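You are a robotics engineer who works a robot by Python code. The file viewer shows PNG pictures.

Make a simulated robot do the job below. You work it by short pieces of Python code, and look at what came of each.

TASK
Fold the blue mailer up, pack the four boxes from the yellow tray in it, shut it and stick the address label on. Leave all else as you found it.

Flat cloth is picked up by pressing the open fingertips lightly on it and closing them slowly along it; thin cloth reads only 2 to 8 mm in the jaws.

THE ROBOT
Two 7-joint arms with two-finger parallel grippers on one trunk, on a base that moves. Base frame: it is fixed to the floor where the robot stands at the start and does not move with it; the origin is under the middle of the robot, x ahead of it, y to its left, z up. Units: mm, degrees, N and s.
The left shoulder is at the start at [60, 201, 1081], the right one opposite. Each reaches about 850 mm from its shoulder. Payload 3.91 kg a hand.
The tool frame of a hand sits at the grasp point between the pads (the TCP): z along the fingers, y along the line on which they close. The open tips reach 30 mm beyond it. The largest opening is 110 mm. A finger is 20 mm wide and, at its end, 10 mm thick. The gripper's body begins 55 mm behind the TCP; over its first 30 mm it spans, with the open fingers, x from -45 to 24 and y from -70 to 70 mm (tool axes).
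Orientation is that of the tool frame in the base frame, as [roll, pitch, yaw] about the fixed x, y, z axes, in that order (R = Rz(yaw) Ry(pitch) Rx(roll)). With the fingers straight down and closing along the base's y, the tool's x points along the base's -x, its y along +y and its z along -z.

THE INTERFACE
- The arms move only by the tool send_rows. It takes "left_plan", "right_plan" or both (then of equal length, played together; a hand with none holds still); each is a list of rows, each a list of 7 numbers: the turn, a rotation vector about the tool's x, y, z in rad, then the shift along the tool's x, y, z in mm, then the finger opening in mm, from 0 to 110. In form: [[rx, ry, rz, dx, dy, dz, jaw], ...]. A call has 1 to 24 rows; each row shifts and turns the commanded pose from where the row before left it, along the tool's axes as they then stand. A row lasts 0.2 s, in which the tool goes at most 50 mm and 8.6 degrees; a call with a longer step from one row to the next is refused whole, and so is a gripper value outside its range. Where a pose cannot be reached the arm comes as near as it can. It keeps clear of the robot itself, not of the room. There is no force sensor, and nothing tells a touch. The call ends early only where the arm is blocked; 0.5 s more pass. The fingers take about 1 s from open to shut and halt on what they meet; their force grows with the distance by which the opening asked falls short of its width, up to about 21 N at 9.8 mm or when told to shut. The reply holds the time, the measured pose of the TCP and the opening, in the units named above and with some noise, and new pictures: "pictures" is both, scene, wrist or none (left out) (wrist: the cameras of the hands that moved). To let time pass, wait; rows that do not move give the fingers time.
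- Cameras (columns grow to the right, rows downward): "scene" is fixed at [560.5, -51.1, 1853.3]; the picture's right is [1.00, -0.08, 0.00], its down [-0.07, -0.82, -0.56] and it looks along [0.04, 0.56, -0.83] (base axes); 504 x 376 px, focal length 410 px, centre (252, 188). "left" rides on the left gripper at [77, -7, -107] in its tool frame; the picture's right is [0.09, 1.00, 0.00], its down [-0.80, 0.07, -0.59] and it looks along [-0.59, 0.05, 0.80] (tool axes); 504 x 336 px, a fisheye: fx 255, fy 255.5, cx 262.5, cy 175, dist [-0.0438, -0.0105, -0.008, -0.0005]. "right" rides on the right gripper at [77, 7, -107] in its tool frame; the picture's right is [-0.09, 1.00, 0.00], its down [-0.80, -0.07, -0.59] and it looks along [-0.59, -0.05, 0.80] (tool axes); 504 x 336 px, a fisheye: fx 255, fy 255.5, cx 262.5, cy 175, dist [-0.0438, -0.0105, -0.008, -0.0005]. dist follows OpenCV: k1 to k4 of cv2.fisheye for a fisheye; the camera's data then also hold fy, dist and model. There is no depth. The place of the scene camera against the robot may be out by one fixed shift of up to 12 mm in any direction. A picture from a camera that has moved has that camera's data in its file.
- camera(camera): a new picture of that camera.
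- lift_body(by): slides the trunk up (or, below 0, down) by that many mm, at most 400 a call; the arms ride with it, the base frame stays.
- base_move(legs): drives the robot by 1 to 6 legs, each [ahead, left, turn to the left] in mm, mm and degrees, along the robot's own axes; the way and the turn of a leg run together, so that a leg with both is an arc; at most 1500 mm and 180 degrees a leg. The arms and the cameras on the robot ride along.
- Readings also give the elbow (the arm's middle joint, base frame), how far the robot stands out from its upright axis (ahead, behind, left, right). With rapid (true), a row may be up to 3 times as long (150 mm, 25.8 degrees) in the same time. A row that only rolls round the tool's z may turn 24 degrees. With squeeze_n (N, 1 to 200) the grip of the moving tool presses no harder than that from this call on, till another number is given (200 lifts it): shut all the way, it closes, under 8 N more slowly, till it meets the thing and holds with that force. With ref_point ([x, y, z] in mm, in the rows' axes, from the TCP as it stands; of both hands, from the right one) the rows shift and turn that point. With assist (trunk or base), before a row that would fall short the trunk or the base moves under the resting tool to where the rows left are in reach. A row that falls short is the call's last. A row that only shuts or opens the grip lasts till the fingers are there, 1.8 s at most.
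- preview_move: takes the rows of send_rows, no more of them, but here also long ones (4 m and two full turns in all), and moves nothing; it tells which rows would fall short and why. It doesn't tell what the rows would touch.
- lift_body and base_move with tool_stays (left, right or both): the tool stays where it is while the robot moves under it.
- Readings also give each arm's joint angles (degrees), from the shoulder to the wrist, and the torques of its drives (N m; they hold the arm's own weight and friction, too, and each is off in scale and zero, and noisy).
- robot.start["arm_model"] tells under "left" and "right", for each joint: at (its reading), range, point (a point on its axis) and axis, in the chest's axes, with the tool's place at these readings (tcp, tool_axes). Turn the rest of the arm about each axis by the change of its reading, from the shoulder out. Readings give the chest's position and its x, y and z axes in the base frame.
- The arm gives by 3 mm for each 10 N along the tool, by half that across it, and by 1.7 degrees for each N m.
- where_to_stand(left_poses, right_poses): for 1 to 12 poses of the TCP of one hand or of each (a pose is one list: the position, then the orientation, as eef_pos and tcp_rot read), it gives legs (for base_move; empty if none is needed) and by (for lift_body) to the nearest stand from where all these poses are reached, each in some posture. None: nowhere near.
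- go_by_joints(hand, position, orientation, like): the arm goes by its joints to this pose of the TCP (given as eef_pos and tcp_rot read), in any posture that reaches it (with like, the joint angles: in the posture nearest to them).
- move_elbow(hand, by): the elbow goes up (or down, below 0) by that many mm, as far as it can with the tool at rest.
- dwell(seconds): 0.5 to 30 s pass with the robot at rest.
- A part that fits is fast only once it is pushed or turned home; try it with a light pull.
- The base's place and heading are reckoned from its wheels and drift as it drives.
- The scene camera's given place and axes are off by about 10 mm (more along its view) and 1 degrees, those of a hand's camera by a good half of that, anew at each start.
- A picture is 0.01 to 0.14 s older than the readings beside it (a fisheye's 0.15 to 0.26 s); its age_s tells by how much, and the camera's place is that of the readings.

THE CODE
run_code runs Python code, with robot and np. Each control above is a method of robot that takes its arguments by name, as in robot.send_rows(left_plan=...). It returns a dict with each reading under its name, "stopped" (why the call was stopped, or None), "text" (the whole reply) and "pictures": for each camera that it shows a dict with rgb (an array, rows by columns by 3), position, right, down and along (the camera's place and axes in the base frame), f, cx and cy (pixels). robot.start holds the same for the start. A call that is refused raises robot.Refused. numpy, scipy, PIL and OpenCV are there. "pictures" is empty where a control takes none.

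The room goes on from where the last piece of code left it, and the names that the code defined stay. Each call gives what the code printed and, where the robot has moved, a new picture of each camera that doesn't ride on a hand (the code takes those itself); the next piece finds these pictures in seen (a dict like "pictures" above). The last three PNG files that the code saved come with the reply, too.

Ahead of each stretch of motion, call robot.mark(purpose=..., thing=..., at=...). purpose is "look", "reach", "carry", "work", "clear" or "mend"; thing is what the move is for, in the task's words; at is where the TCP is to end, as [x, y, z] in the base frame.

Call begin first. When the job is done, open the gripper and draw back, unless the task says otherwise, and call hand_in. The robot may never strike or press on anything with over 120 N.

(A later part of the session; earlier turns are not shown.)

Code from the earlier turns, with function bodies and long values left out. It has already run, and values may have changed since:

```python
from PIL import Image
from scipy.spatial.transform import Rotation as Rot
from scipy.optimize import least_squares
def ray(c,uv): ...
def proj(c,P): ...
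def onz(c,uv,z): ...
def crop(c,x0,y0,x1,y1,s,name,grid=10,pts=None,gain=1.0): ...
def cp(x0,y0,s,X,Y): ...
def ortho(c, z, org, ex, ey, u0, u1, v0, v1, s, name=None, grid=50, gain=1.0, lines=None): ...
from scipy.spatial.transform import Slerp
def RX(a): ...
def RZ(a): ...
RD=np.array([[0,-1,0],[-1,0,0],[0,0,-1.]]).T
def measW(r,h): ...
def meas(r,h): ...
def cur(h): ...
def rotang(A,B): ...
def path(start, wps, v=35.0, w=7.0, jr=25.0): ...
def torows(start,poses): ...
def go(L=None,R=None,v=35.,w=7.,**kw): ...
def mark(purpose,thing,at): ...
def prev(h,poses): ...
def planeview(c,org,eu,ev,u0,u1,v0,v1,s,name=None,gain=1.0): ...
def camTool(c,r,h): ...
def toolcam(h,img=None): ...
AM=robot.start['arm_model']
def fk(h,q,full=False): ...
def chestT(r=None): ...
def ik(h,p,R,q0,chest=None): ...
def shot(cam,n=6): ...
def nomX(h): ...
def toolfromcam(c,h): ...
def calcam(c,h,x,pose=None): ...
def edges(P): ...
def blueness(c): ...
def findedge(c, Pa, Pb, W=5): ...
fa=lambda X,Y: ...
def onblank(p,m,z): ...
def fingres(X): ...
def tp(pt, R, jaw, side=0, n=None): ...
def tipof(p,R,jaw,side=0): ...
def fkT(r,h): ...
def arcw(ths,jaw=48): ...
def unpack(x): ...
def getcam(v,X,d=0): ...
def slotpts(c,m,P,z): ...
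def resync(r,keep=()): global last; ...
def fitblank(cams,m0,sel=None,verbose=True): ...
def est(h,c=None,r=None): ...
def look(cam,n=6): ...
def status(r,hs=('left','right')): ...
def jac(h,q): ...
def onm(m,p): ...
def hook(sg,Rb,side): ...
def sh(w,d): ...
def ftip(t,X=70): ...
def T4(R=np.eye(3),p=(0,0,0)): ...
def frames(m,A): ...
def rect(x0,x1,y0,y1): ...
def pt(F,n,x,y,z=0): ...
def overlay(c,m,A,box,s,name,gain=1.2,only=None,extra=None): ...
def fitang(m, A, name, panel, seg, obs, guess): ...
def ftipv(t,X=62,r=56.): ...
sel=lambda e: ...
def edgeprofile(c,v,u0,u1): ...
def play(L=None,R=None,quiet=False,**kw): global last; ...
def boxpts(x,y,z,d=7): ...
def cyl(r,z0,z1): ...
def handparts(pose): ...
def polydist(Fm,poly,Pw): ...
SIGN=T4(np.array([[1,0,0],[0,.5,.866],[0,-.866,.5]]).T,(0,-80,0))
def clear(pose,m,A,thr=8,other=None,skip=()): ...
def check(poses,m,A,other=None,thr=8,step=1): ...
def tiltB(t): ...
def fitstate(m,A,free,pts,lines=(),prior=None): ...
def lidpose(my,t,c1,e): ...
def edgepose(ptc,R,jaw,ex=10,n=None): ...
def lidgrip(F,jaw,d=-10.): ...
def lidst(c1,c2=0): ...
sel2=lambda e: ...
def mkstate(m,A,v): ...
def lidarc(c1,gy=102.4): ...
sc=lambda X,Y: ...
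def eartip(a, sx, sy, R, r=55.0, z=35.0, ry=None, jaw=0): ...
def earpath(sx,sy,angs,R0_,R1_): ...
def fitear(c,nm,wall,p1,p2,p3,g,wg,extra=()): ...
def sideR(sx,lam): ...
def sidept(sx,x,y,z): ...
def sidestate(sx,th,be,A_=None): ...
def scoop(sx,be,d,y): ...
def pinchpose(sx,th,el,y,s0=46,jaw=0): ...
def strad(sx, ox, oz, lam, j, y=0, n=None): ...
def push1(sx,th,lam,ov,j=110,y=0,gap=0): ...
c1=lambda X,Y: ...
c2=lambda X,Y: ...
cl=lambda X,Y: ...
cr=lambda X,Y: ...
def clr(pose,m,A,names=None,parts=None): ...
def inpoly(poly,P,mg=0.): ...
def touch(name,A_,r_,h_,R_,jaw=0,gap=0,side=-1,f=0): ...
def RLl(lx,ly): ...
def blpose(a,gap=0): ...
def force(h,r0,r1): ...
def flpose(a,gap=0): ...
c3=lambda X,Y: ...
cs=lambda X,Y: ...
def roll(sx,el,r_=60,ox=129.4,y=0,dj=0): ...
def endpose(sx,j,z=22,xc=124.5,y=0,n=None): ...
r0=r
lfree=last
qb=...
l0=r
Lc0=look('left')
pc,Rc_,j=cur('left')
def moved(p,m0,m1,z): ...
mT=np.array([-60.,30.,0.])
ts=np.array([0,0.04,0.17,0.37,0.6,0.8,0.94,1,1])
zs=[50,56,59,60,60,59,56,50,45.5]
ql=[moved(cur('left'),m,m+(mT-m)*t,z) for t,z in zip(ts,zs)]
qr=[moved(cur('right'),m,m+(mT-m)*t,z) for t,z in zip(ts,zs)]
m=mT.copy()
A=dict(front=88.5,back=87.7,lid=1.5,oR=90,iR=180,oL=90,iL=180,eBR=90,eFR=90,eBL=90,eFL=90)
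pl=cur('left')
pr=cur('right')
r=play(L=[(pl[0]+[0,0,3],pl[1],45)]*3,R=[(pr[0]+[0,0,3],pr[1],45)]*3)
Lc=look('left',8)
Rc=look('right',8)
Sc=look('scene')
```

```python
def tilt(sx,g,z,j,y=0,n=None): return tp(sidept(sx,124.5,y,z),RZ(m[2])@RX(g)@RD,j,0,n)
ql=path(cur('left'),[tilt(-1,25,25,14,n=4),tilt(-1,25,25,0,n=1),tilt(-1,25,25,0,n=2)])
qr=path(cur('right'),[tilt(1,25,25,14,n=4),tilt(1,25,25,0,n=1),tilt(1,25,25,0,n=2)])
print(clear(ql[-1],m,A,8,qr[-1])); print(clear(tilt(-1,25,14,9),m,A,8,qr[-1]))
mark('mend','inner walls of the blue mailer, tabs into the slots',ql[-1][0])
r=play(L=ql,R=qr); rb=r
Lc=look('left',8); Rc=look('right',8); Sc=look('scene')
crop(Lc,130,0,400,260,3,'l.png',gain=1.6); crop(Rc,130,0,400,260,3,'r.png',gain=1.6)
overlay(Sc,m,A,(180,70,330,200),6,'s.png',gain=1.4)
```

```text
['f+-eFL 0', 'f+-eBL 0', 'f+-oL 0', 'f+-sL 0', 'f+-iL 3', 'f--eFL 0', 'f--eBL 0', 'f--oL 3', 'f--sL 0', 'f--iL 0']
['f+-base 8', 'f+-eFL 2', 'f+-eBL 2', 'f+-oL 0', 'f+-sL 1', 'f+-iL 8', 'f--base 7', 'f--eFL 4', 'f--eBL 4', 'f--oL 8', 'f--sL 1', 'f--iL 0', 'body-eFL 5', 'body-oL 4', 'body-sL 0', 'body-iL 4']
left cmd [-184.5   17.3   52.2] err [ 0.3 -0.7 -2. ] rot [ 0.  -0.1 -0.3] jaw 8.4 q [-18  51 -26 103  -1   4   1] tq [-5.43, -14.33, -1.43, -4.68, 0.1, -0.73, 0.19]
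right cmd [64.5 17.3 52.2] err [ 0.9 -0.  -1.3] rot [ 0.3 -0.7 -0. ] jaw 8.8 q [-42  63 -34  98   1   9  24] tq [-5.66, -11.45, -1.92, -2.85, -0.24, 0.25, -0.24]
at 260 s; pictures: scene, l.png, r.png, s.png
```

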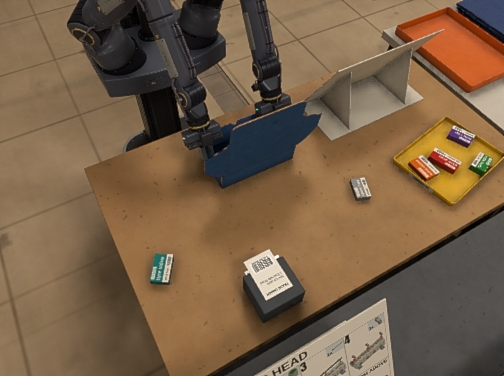

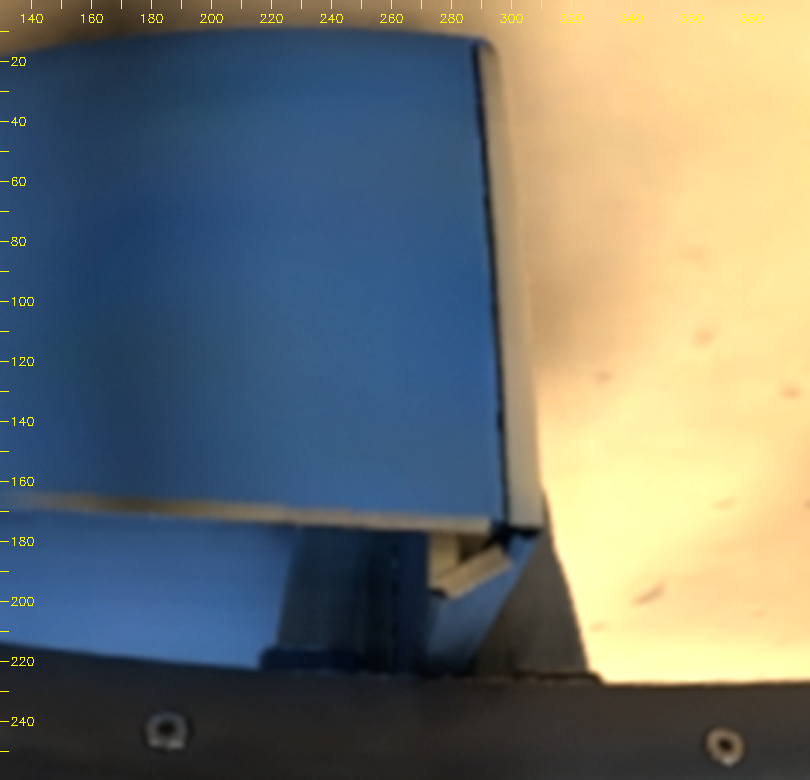

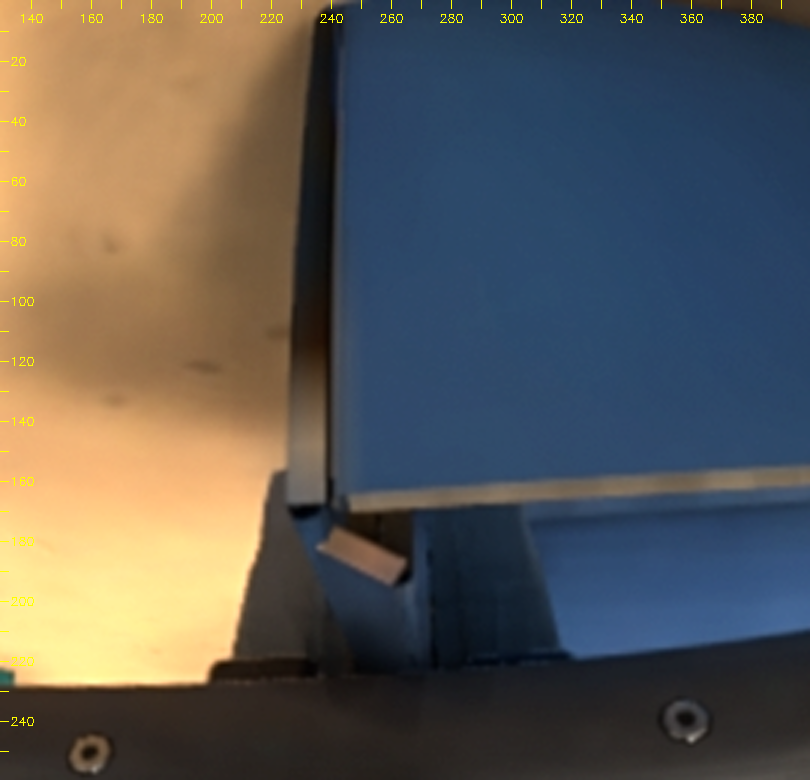

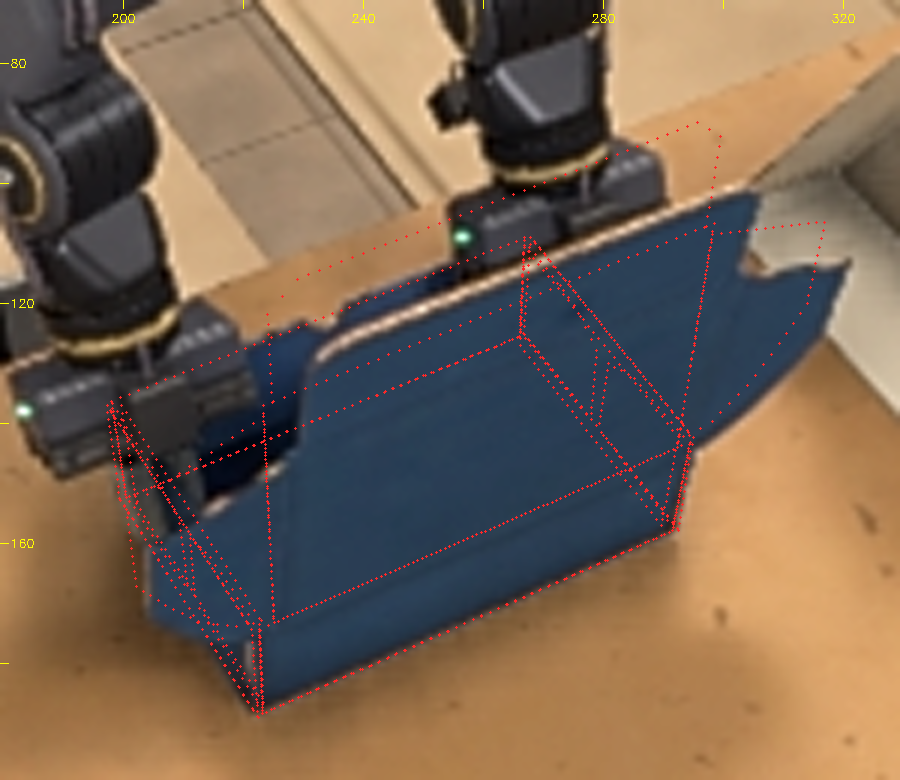

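```python
def see2(g=1.6):
    global Lc,Rc
    Lc=look('left',6); Rc=look('right',6)
    crop(Lc,200,130,350,250,4,'l.png',gain=g); crop(Rc,190,130,340,250,4,'r.png',gain=g)
    Image.fromarray(np.hstack([np.array(Image.open('l.png')),np.array(Image.open('r.png'))])[::-1,::-1]).save('lr.png')
ql=path(cur('left'),[tilt(-1,25,25,0,n=1),tilt(-1,25,11,0,n=4),tilt(-1,25,11,0,n=1)])
qr=path(cur('right'),[tilt(1,25,25,0,n=1),tilt(1,25,11,0,n=4),tilt(1,25,11,0,n=1)])
mark('work','inner walls of the blue mailer, press their tops down',ql[-1][0])
r=play(L=ql,R=qr,squeeze_n=7); print(force('left',rb,r),force('right',rb,r))
see2(); Sc=look('scene'); overlay(Sc,m,A,(180,70,330,200),6,'s.png',gain=1.4)
import os; os.remove('l.png'); os.remove('r.png')
```

```text
left cmd [-184.5   17.3   38.2] err [-0.4 -0.5  3.6] rot [ 0.2  0.1 -0.2] jaw 9.3 q [-17  53 -26 103  -1   3   1] tq [-3.11, -9.15, 0.12, -1.05, -0.05, 0.33, 0.01]
right cmd [64.5 17.3 38.2] err [ 0.6 -0.9  3.2] rot [ 0.  -0.6 -0.1] jaw 9.4 q [-40  64 -33  98   1   8  24] tq [-4.34, -7.73, -0.54, -1.28, -0.15, 0.23, -0.23]
[  1.3  -1.9 -11.3] [-1.2  1.5 -9.6]
at 261 s; pictures: scene, lr.png, s.png
```

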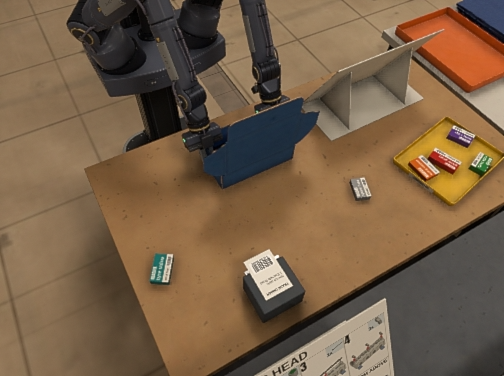

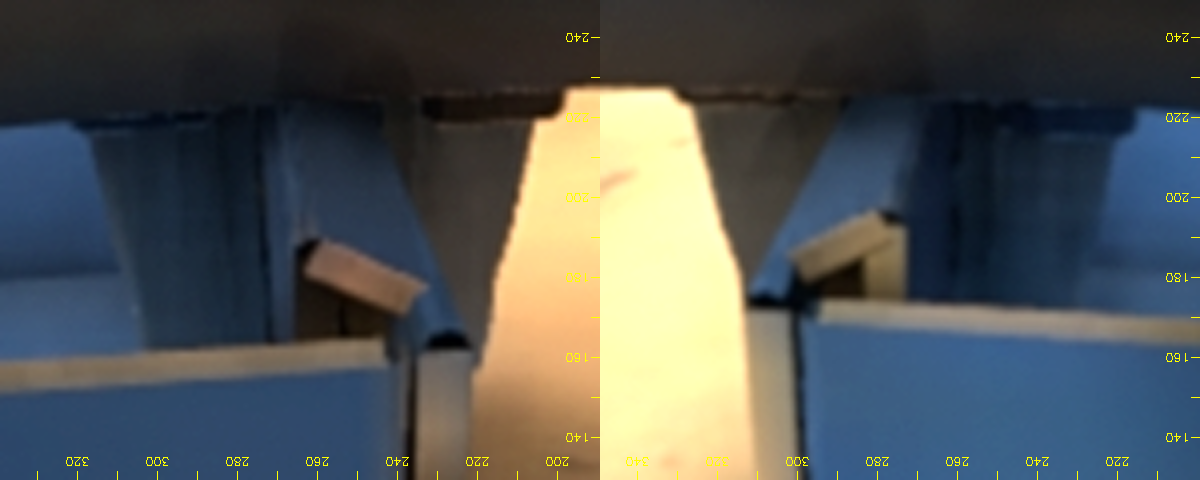

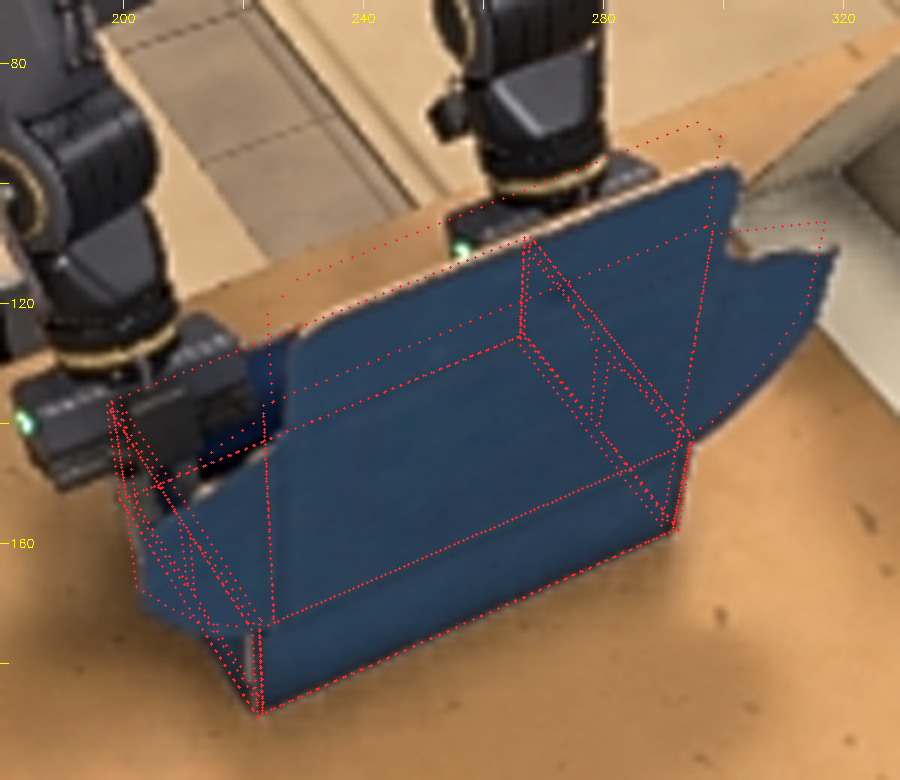

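```python
ql=path(cur('left'),[tilt(-1,25,4,0,n=3),tilt(-1,25,4,0,n=2)])
qr=path(cur('right'),[tilt(1,25,4,0,n=3),tilt(1,25,4,0,n=2)])
r=play(L=ql,R=qr); print(force('left',rb,r),force('right',rb,r))
see2(); Sc=look('scene'); overlay(Sc,m,A,(180,70,330,200),6,'s.png',gain=1.4)
os.remove('l.png'); os.remove('r.png')
```

```text
left cmd [-184.5   17.3   31.2] err [-0.5 -1.1  8.1] rot [-0.1  0.  -0.2] jaw 9.4 q [-17  53 -25 102  -1   3   1] tq [-2.22, -5.51, 0.3, 0.57, 0.02, 0.85, 0.04]
right cmd [64.5 17.3 31.2] err [-0.  -2.   7.7] rot [-0.5 -0.7 -0.2] jaw 9.2 q [-40  64 -33  97   1   9  24] tq [-3.68, -4.25, 0.14, 0.55, -0.05, 0.73, -0.15]
[  2.   -1.2 -19.5] [ -1.7   1.  -16.8]
at 262 s; pictures: scene, lr.png, s.png
```

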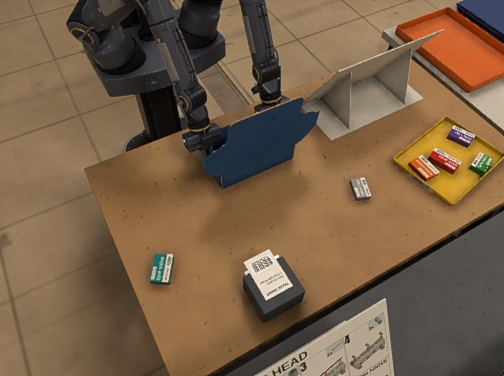

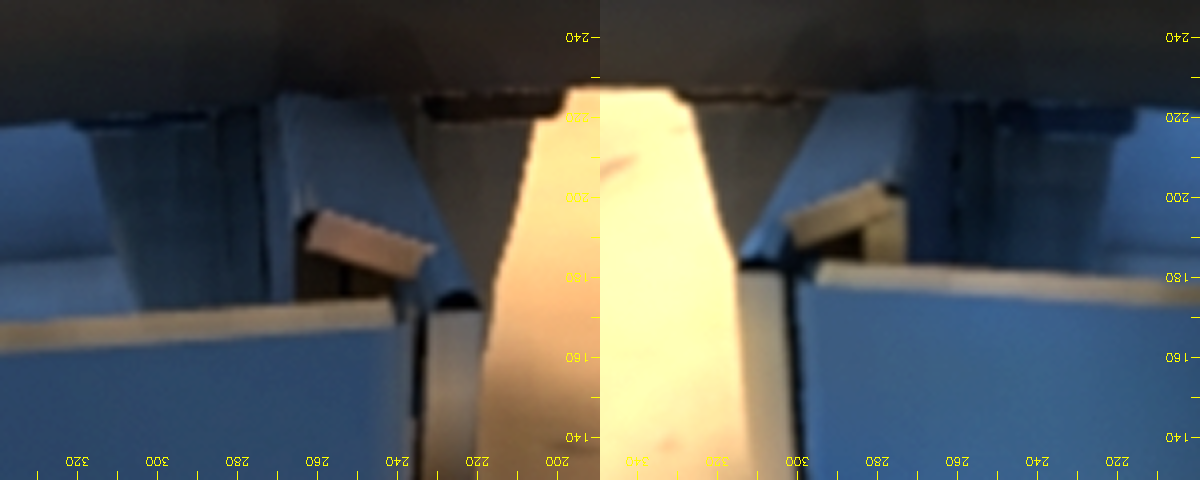

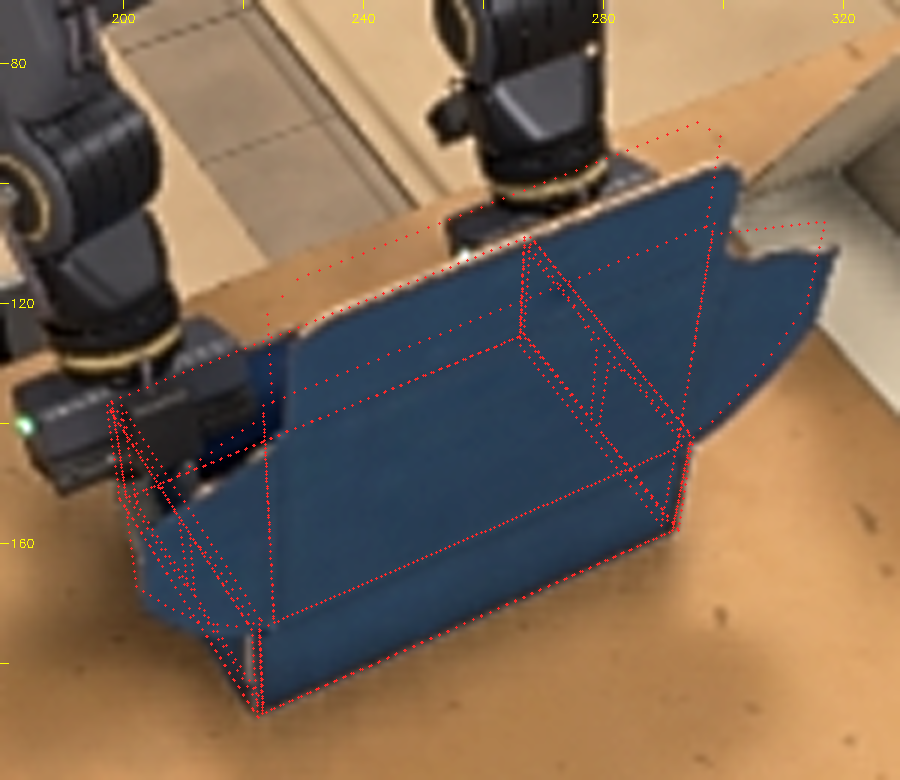

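```python
ql=path(cur('left'),[tilt(-1,25,-3,0,n=3),tilt(-1,25,-3,0,n=3)])
qr=path(cur('right'),[tilt(1,25,-3,0,n=3),tilt(1,25,-3,0,n=3)])
r=play(L=ql,R=qr); print(force('left',rb,r),force('right',rb,r))
see2(); Sc=look('scene'); overlay(Sc,m,A,(180,70,330,200),6,'s.png',gain=1.4)
os.remove('l.png'); os.remove('r.png')
```

```text
left cmd [-184.5   17.3   24.2] err [ 0.5 -1.7 13.1] rot [-0.8  0.2 -0.1] jaw 9.6 q [-17  54 -26 102  -1   4   1] tq [-1.66, -2.11, 0.78, 2.02, 0.07, 0.86, 0.06]
right cmd [64.5 17.3 24.2] err [ 0.9 -2.2 12.7] rot [-0.9 -0.7 -0.2] jaw 9.2 q [-40  65 -32  96   1   9  24] tq [-1.1, -1.62, 0.76, 3.28, -0.14, 1.26, -0.31]
[  3.1  -0.2 -27.3] [  0.4  -0.8 -22.7]
at 264 s; pictures: scene, lr.png, s.png
```

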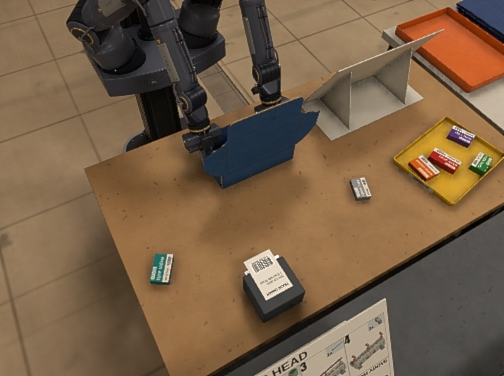

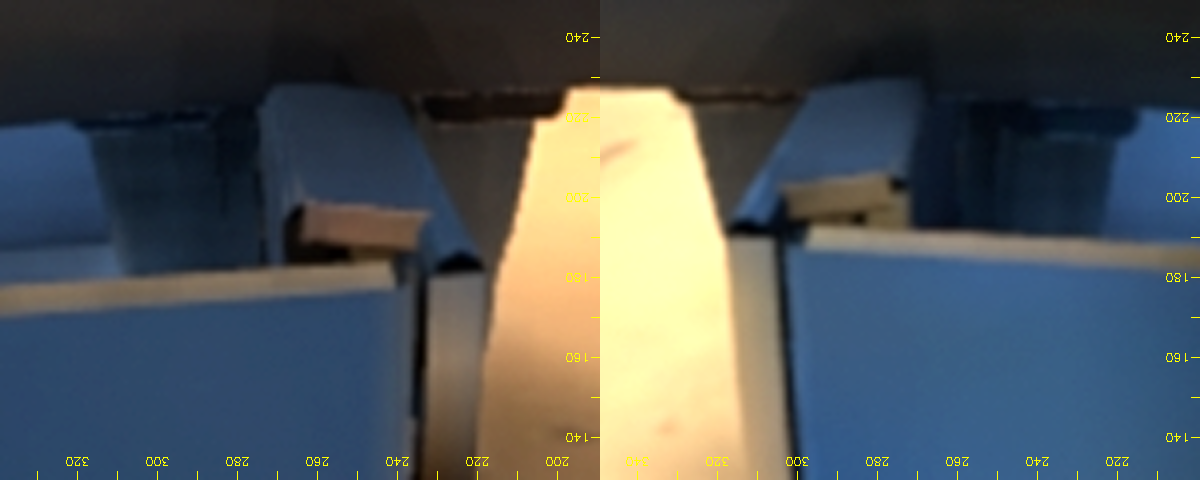

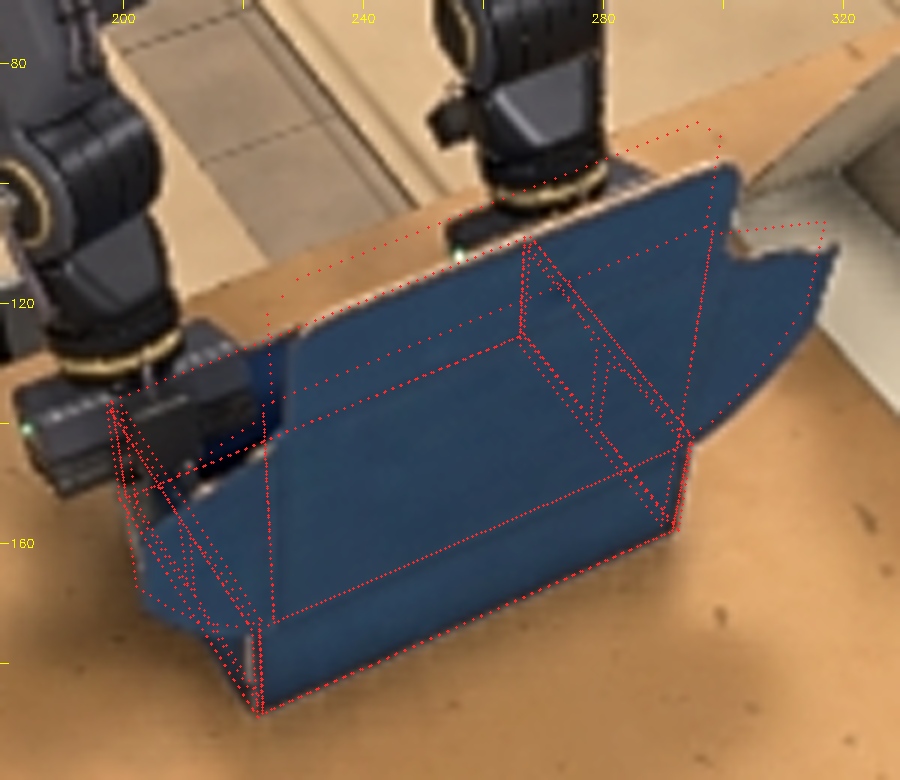

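```python
ql=path(cur('left'),[tilt(-1,25,-5,0,n=2)])
qr=path(cur('right'),[tilt(1,25,-5,0,n=2)])
r=play(L=ql,R=qr)
last=robot.dwell(seconds=8); status(last); print(force('left',rb,last),force('right',rb,last))
see2(); Sc=look('scene'); overlay(Sc,m,A,(180,70,330,200),6,'s.png',gain=1.4)
os.remove('l.png'); os.remove('r.png')
```

```text
left cmd [-184.5   17.3   22.2] err [ 0.4 -1.8 14.7] rot [-1.1  0.2 -0. ] jaw 9.7 q [-17  54 -25 101  -1   4   1] tq [0.42, 0.55, 0.41, 2.34, -0.05, 1.0, 0.03]
right cmd [64.5 17.3 22.2] err [ 0.8 -2.3 14.4] rot [-0.9 -0.7 -0.2] jaw 9.3 q [-40  65 -32  96   1   9  24] tq [0.23, 0.3, 1.24, 4.0, -0.08, 1.51, -0.27]
left cmd [-184.5   17.3   22.2] err [ 0.  -2.2 13.8] rot [-1.2  0.2 -0. ] jaw 9.6 q [-17  54 -25 101  -1   4   1] tq [-0.8, -0.94, 0.26, 2.21, 0.05, 0.78, 0.03]
right cmd [64.5 17.3 22.2] err [ 0.2 -1.9 14.5] rot [-1.  -0.7 -0.1] jaw 9.2 q [-40  65 -32  96   1  10  24] tq [-0.52, -0.62, 0.85, 3.84, -0.09, 1.38, -0.24]
[  2.1   1.2 -30.8] [  0.7  -0.6 -25. ]
at 272 s; pictures: scene, lr.png, s.png
```

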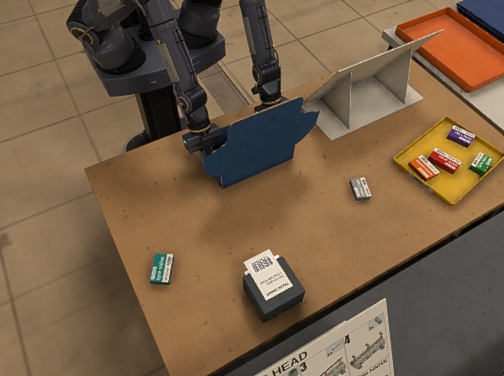

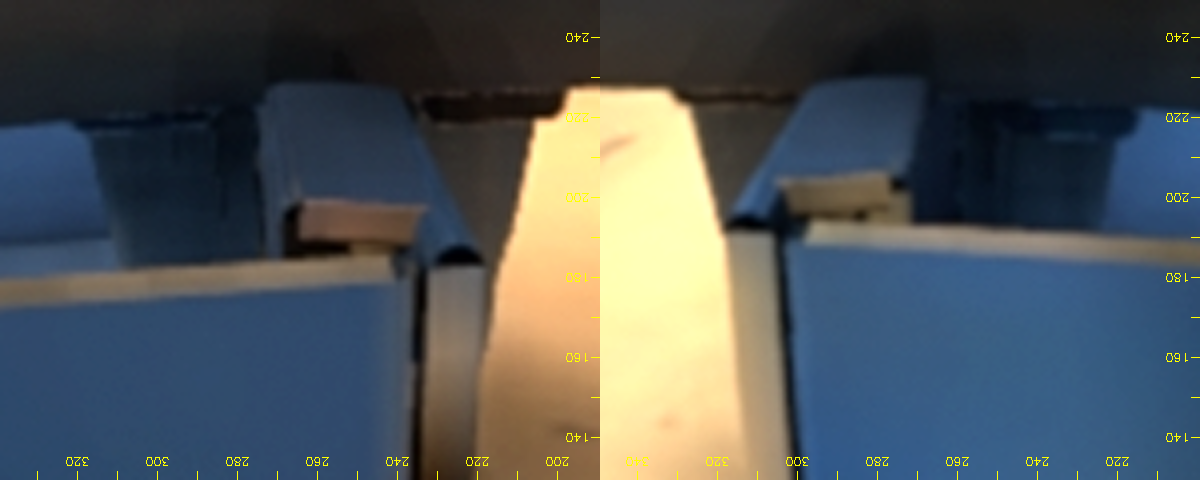

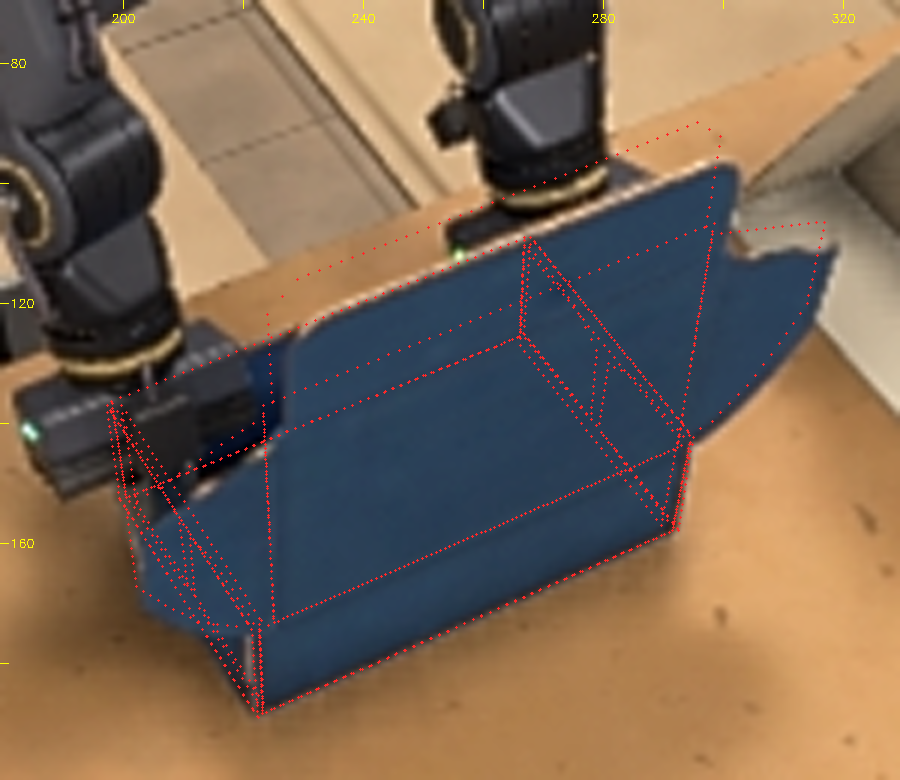

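```python
ql=path(cur('left'),[tilt(-1,25,-3,40,n=1),tilt(-1,25,2,40,n=2),tilt(-1,25,26,40,n=3),tilt(-1,25,26,40,n=2)])
qr=path(cur('right'),[tilt(1,25,-3,40,n=1),tilt(1,25,2,40,n=2),tilt(1,25,26,40,n=3),tilt(1,25,26,40,n=2)])
mark('clear','side walls of the blue mailer',ql[-1][0])
r=play(L=ql,R=qr,squeeze_n=200)
last=robot.dwell(seconds=2)
see2(); Sc=look('scene'); overlay(Sc,m,A,(180,70,330,200),6,'s.png',gain=1.4)
os.remove('l.png'); os.remove('r.png')
```

```text
left cmd [-184.5   17.3   53.2] err [-0.1 -1.1 -0.8] rot [-0.2  0.1 -0.1] jaw 40.2 q [-19  51 -26 103  -1   4   1] tq [-5.77, -13.52, -0.13, -3.42, -0.01, -0.52, 0.0]
right cmd [64.5 17.3 53.2] err [ 0.4 -1.4 -1.2] rot [ 0.3 -1.4 -0.1] jaw 40.3 q [-42  63 -34  98   1  10  24] tq [-7.7, -11.72, -1.35, -4.38, 0.05, -0.39, 0.08]
at 277 s; pictures: scene, lr.png, s.png
```

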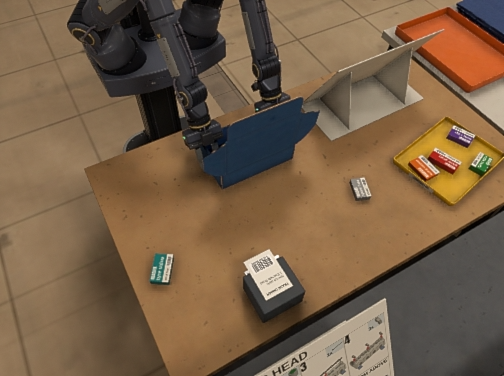

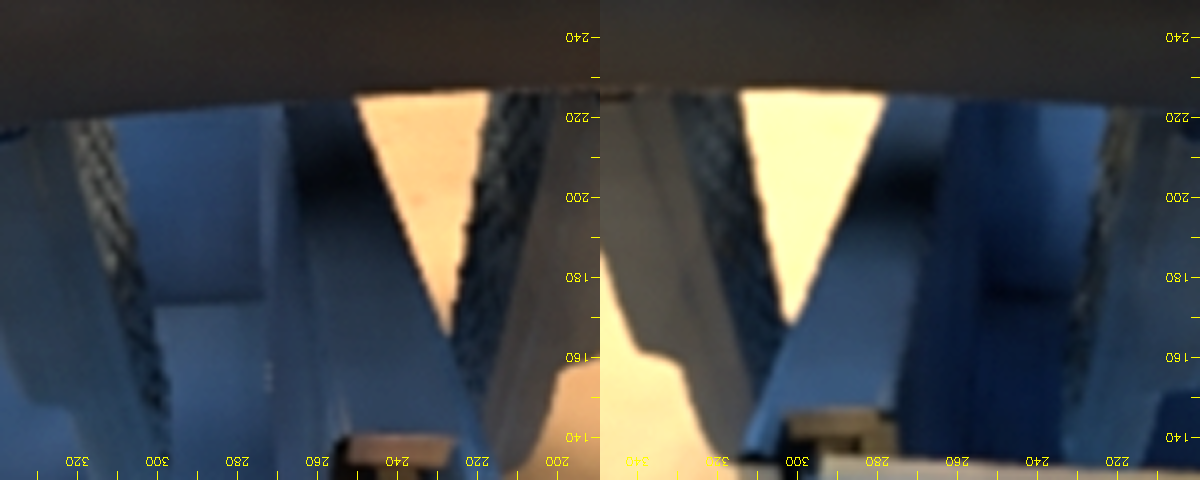

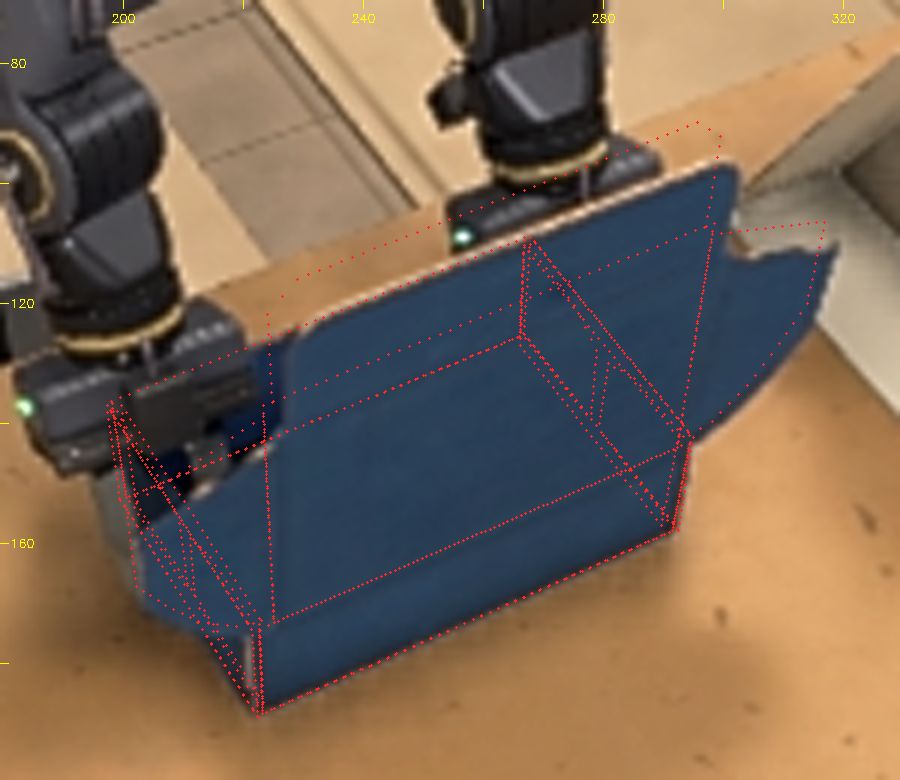

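```python
Sc=look('scene',12)
crop(Sc,385,105,504,215,9,'s.png',gain=1.2)
crop(Sc,280,15,460,150,6,'s2.png',gain=1.2)
crop(Sc,70,0,250,170,6,'s3.png',gain=2.2)
print(chestT()[0],SIGN)
```

```text
[  15.7 -528.3  282.4] [[  1.    0.    0.    0. ]
 [  0.    0.5  -0.9 -80. ]
 [  0.    0.9   0.5   0. ]
 [  0.    0.    0.    1. ]]
at 277 s; pictures: s.png, s2.png, s3.png
```

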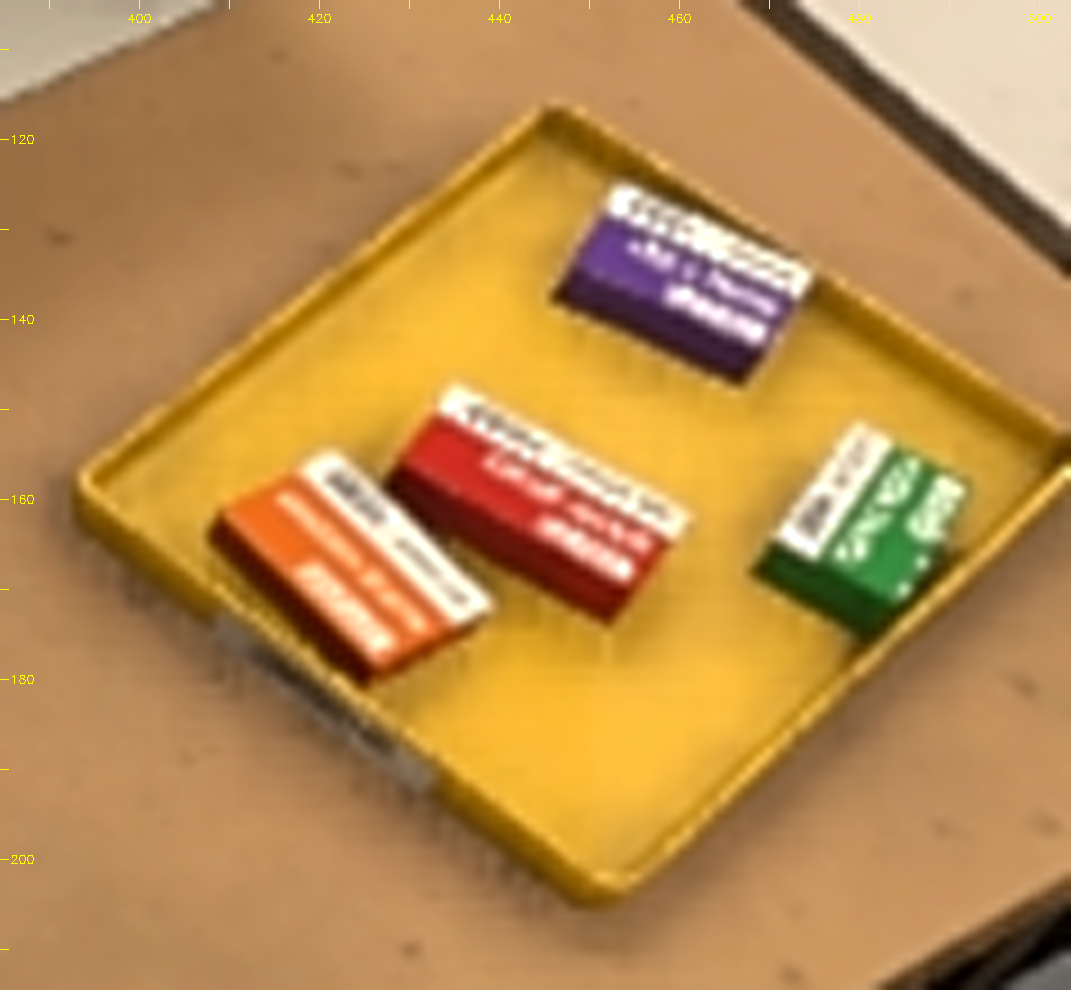

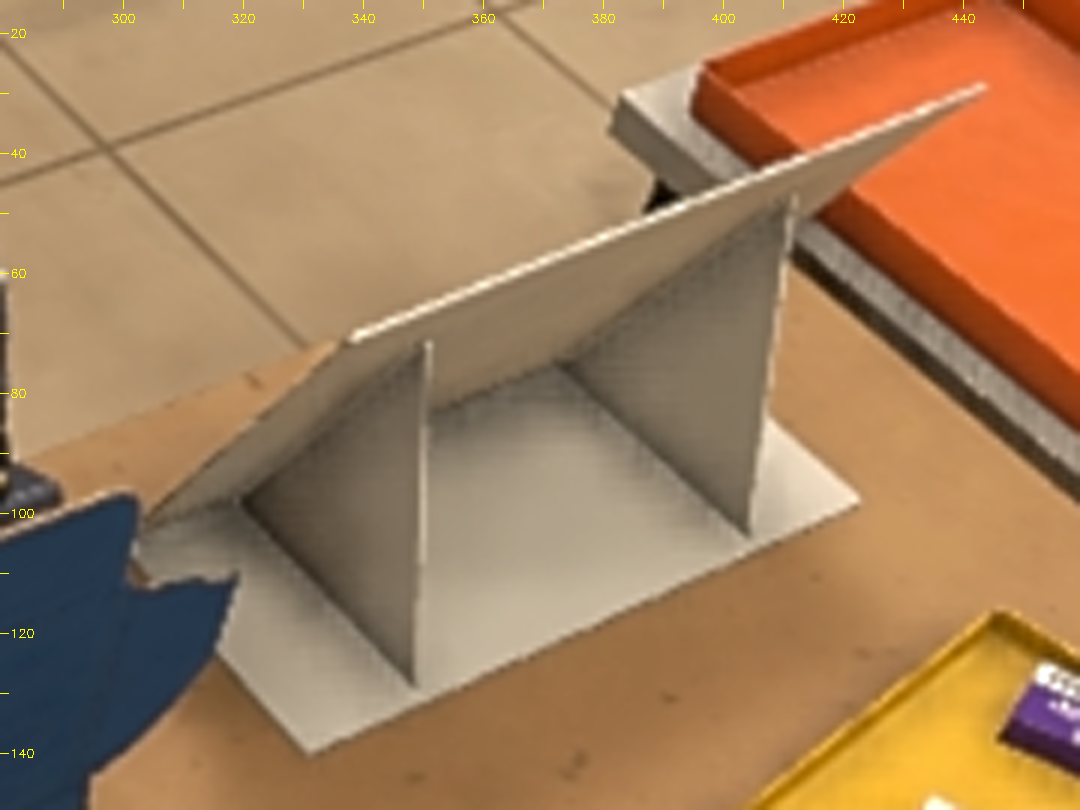

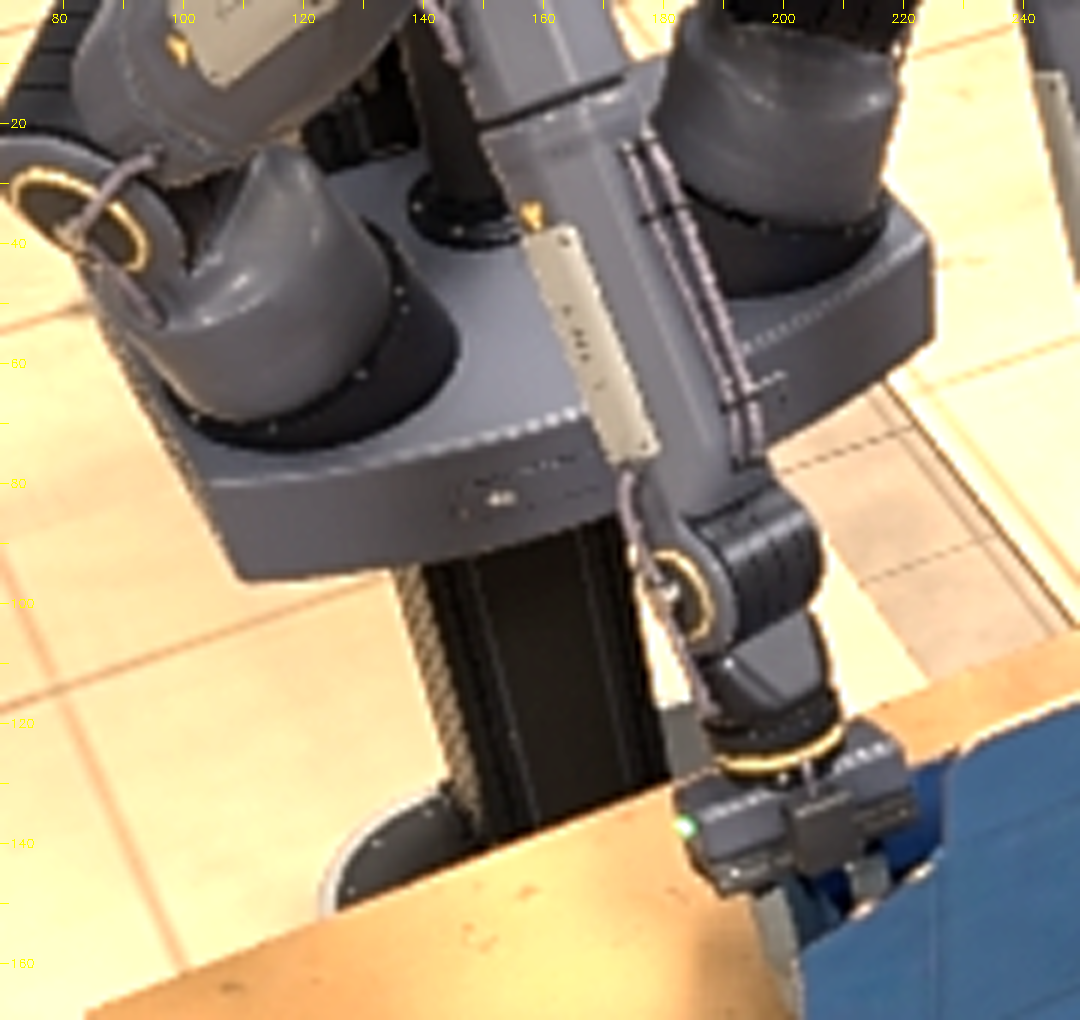

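```python
c3=lambda X,Y:cp(70,0,6,X,Y); c1=lambda X,Y:cp(385,105,9,X,Y); c2=lambda X,Y:cp(280,15,6,X,Y)
X0=15.7
def sym(a,b):
    f=lambda x:np.r_[proj(Sc,np.array([[X0+x[0],x[1],x[2]]]))[0]-a,proj(Sc,np.array([[X0-x[0],x[1],x[2]]]))[0]-b]
    s=least_squares(f,[200,-400,80]); return np.round(s.x),np.round(s.fun,1)
print('chest bottom',sym(np.array(c3(243,580)),np.array(c3(935,340))),'top',sym(np.array(c3(205,478)),np.array(c3(930,232))))
def onx(uv,X):
    d=ray(Sc,uv)[0]; return Sc['position']+d*(X-Sc['position'][0])/d[0]
for uv in(c3(545,580),c3(575,780)): print('column centre',onx(uv,X0))
print('chest front centre bottom',onx(c3(640,510),X0),'top',onx(c3(605,405),X0))
def cub(top,bot,z0=2.5,h0=25):
    # top: 4 px corners in order; bot: {index:px}
    T_=onz(Sc,top,z0+h0); c=T_.mean(0); e=T_[1]-T_[0]; x0=[c[0],c[1],np.degrees(np.arctan2(e[1],e[0])),np.linalg.norm(e),np.linalg.norm(T_[2]-T_[1]),h0]
    sg=np.sign(np.cross(T_[1]-T_[0],T_[2]-T_[1])[2])
    def cor(x,z): return np.array([[a*x[3]/2,sg*b*x[4]/2,0] for a,b in((-1,-1),(1,-1),(1,1),(-1,1))])@RZ(x[2]).T+[x[0],x[1],z]
    def f(x): return np.r_[(proj(Sc,cor(x,z0+x[5]))-np.array(top)).ravel(),np.concatenate([proj(Sc,cor(x,z0))[i]-np.array(u) for i,u in bot.items()])]
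    s=least_squares(f,x0); print(np.round(s.x,1),np.abs(s.fun).max().round(1)); return s.x
BX={}
BX['purple']=cub([c1(615,180),c1(818,268),c1(762,352),c1(567,268)],{2:c1(742,388),3:c1(550,298)})
BX['red']=cub([c1(455,382),c1(695,516),c1(622,592),c1(400,458)],{2:c1(608,626),3:c1(386,487)})
BX['orange']=cub([c1(322,448),c1(498,607),c1(385,662),c1(218,510)],{2:c1(370,688),3:c1(206,537)})
BX['green']=cub([c1(770,538),c1(860,420),c1(972,487),c1(888,605)],{0:c1(752,572),3:c1(868,640)})
BX['tray']=cub([c1(75,478),c1(553,98),c1(1090,440),c1(602,888)],{0:c1(72,515),3:c1(592,912)},0,20)
print('sign top',onz(Sc,[c2(350,338),c2(985,87)],262),'base',onz(Sc,[c2(310,755),c2(862,500),c2(135,545)],2))
```

```text
chest bottom (array([ 225., -401.,   40.]), array([-0.1, -0.3,  0.1,  0.3])) top (array([ 226., -402.,  116.]), array([-0.2, -0.7,  0.2,  0.7]))
column centre [  15.7 -613.  -234.2]
column centre [  15.7 -661.  -496.1]
chest front centre bottom [  15.7 -347.7   38.2] top [  15.7 -380.6   91.9]
[-731.6  309.6  115.2   74.9   54.    17.9] 0.6
[-607.6  360.4  108.2   89.6   47.6   16.8] 0.7
[-528.2  350.3   92.9   81.    52.6   14.6] 0.5
[-702.2  426.7 -160.9   72.7   43.5   18. ] 0.3
[-632.3  357.5 -168.9  298.8  223.1   15.5] 1.0
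sign top [[-340.6   67.3  262. ]
 [-759.5   64.   262. ]] base [[-342.3  110.7    2. ]
 [-760.   104.8    2. ]
 [-347.4  -74.6    2. ]]
at 277 s; pictures: none, as the robot has not moved
```

```python
def rectc(b,mg=0): return np.array([[a*(b[3]/2+mg),c*(b[4]/2+mg),0] for a,c in((-1,-1),(1,-1),(1,1),(-1,1),(-1,-1))])@RZ(b[2]).T+[b[0],b[1],0]
ortho(Sc,19,(0,0),(1,0,0),(0,1,0),-830,-440,190,520,2.6,'o.png',50,1.1,lines=[rectc(b)[:,:2] for b in BX.values()])
```

```text
at 277 s; pictures: o.png
```

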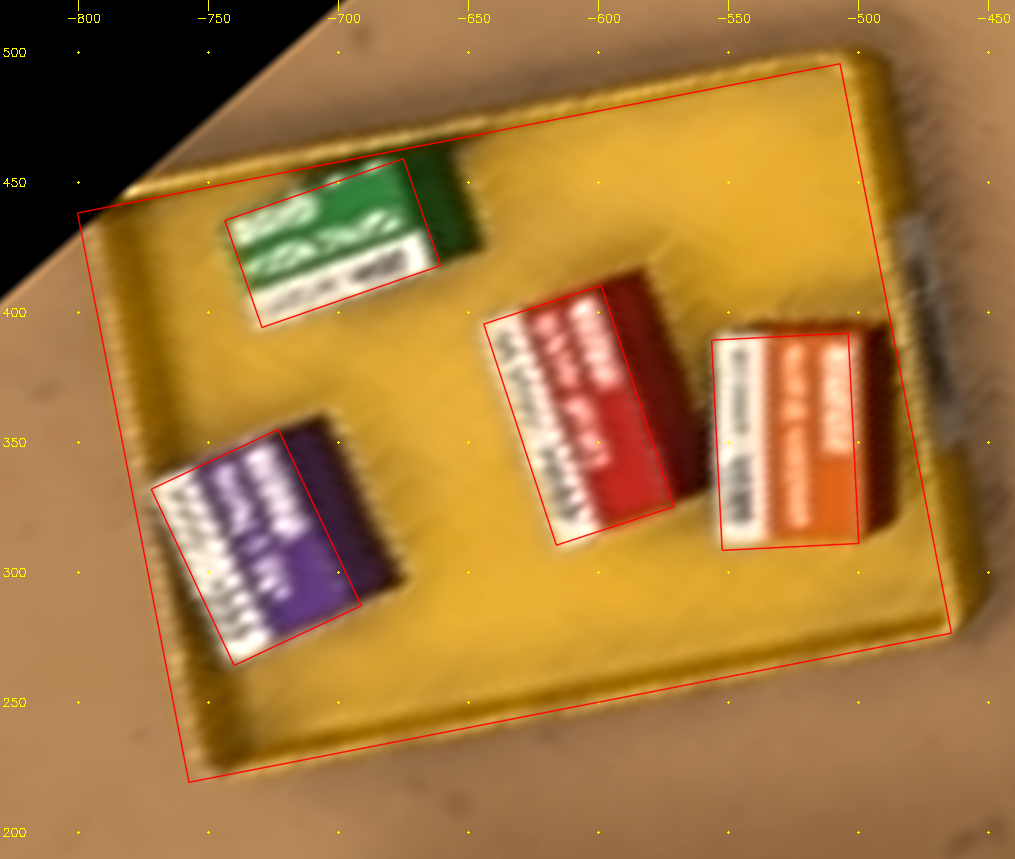

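```python
from scipy.interpolate import CubicSpline, PchipInterpolator
def flow(start,wps,v=44.,w=8.,acc=16.,v0=8.,v1=7.):
    # smooth path through waypoints (p,R,jaw); returns rows
    W=[start]+[x[:3] for x in wps]; P=np.array([x[0] for x in W],float)
    seg=np.array([max(np.linalg.norm(P[i+1]-P[i]),rotang(W[i][1],W[i+1][1])*v/w*0.6,1.) for i in range(len(W)-1)]); u=np.r_[0,np.cumsum(seg)]
    sp=PchipInterpolator(u,P) if len(W)>2 else (lambda t:P[0]+(P[1]-P[0])*np.asarray(t)[...,None]/u[-1]); sl=Slerp(u,Rot.from_matrix([x[1] for x in W]))
    t=np.linspace(0,u[-1],1200); Pt=sp(t); Rt=sl(t)
    ds=np.maximum(np.linalg.norm(np.diff(Pt,axis=0),axis=1),np.degrees((Rt[:-1].inv()*Rt[1:]).magnitude())*v/w); s=np.r_[0,np.cumsum(ds)]
    vel=np.minimum(v,np.minimum(np.sqrt(v0**2+2*acc*s),np.sqrt(v1**2+2*acc*(s[-1]-s)))); T=np.r_[0,np.cumsum(ds/((vel[1:]+vel[:-1])/2))]
    n=int(np.ceil(T[-1])); tt=np.interp(np.arange(1,n+1)*T[-1]/n,T,t); tt[-1]=u[-1]
    return [(sp(a),sl(a).as_matrix(),float(np.interp(a,u,[x[2] for x in W]))) for a in tt]
def RV_(hd): return RZ(hd+90)@RD      # fingers down, camera toward heading hd
def tip(p,R,j): return tp(p,R,j,0)
def chestAt(x,y,hd,z=343): return np.array([x,y,z]),RZ(hd)@chestT()[1]
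def armclear(h,poses,q0,chest=None,rad=55):
    ch=chest or chestT(); out=[]
    for p in poses:
        q0,e=ik(h,p[0],p[1],q0,ch); P_,R_,pts=fk(h,q0,True); pts=pts@ch[1].T+ch[0]
        line=np.vstack([np.linspace(pts[1],pts[3],15),np.linspace(pts[3],pts[5],15)])
        out.append((round(polydist(SIGN,rect(-762,-339,0,302),line).min()-rad),round(e),np.round(pts[3]).astype(int).tolist()))
    return out,q0
ST=(-385,-280,-18); ch=chestAt(*ST)
q0=np.array(last['left_joint angles'])
for nm,hd in(('orange',2.9),('red',-71.8),('purple',25.2),('green',-70.9)):
    b=BX[nm]; P=[tip([b[0],b[1],z],RV_(hd),100) for z in(300,150,6)]
    o,q=armclear('left',P,np.array([-20,30,-10,80,0,60,20.]),ch); print(nm,o,np.round(q))
for x,y in((-50,-30),(53,-30),(-52,32),(54,30)):
    o,q=armclear('left',[tip(onm(m,[x,y,z]),RD,100) for z in(250,6)],np.array([-50,40,-10,80,0,50,20.]),ch); print((x,y),o,np.round(q))
print(AM['left']['range'])
```

```text
orange [(180, 0, [-534, 46, 606]), (160, 0, [-521, 92, 560]), (113, 0, [-515, 144, 474])] [  0.  65. -30.  72.  11.  42.  89.]
red [(177, 0, [-596, 55, 597]), (156, 0, [-593, 98, 553]), (109, 0, [-592, 147, 468])] [ 14.  62. -20.  69.  -2.  43.  14.]
purple [(183, 0, [-609, 33, 613]), (163, 0, [-612, 85, 565]), (116, 0, [-626, 137, 479])] [ 20.  58. -33.  75.  18.  40.  84.]
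green [(130, 0, [-633, 124, 502]), (116, 0, [-637, 136, 477]), (60, 0, [-641, 160, 390])] [ 27.  72. -16.  37.  -2.  61.   6.]
(-50, -30) [(190, 0, [-369, -113, 618]), (155, 0, [-271, -76, 497])] [-60.  80. -16.  83.   7.  35.  65.]
(53, -30) [(190, 0, [-297, -98, 546]), (173, 0, [-242, -83, 429])] [-60.  93. -15.  52.   6.  53.  71.]
(-52, 32) [(190, 0, [-363, -79, 605]), (129, 0, [-279, -38, 485])] [-52.  81. -17.  76.   6.  39.  59.]
(54, 30) [(190, 0, [-291, -63, 522]), (140, 0, [-249, -46, 406])] [-53.  95. -16.  43.   4.  58.  66.]
[[-129.0, 129.0], [-84.0, 118.0], [-147.0, 147.0], [2.0, 152.0], [-164.0, 164.0], [-115.0, 115.0], [-172.0, 172.0]]
at 277 s; pictures: none, as the robot has not moved
```

```python
mark('clear','blue mailer',cur('left')[0]+[0,0,60])
r=robot.lift_body(by=60); print(r['stopped'],r['chest position'],r['trunk travel left (down, up)'])
resync(r); print(cur('left')[0],cur('right')[0])
A['back']=83.3; A['front']=87
Lc=look('left'); Rc=look('right')
overlay(Lc,m,A,(0,0,504,260),2,'l.png',gain=1.6); overlay(Rc,m,A,(0,0,504,260),2,'r.png',gain=1.6)
ql=flow(cur('left'),[tip([-205,10,170],RZ(10)@RX(12)@RD,60),tip([-290,-15,280],RV_(-35),90),tip([-350,-20,325],RV_(21),104)])
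qr=flow(cur('right'),[tip([90,-5,135],RX(18)@RD,40),tip([260,-140,175],RX(5)@RD,40),tip([440,-240,175],RD,40)])
print(len(ql),len(qr)); check(ql,m,A,other=qr,thr=10); check(qr,m,A,thr=10); prev('left',ql); prev('right',qr)
```

```text
None [328.3, 1272.8, 1144.4] [-587.0, 3.0]
[-183.7   15.3  111.9] [ 65.1  16.  110.7]
17 14
left preview: every row is in reach
right preview: every row is in reach
at 278 s; pictures: scene, l.png, r.png
```

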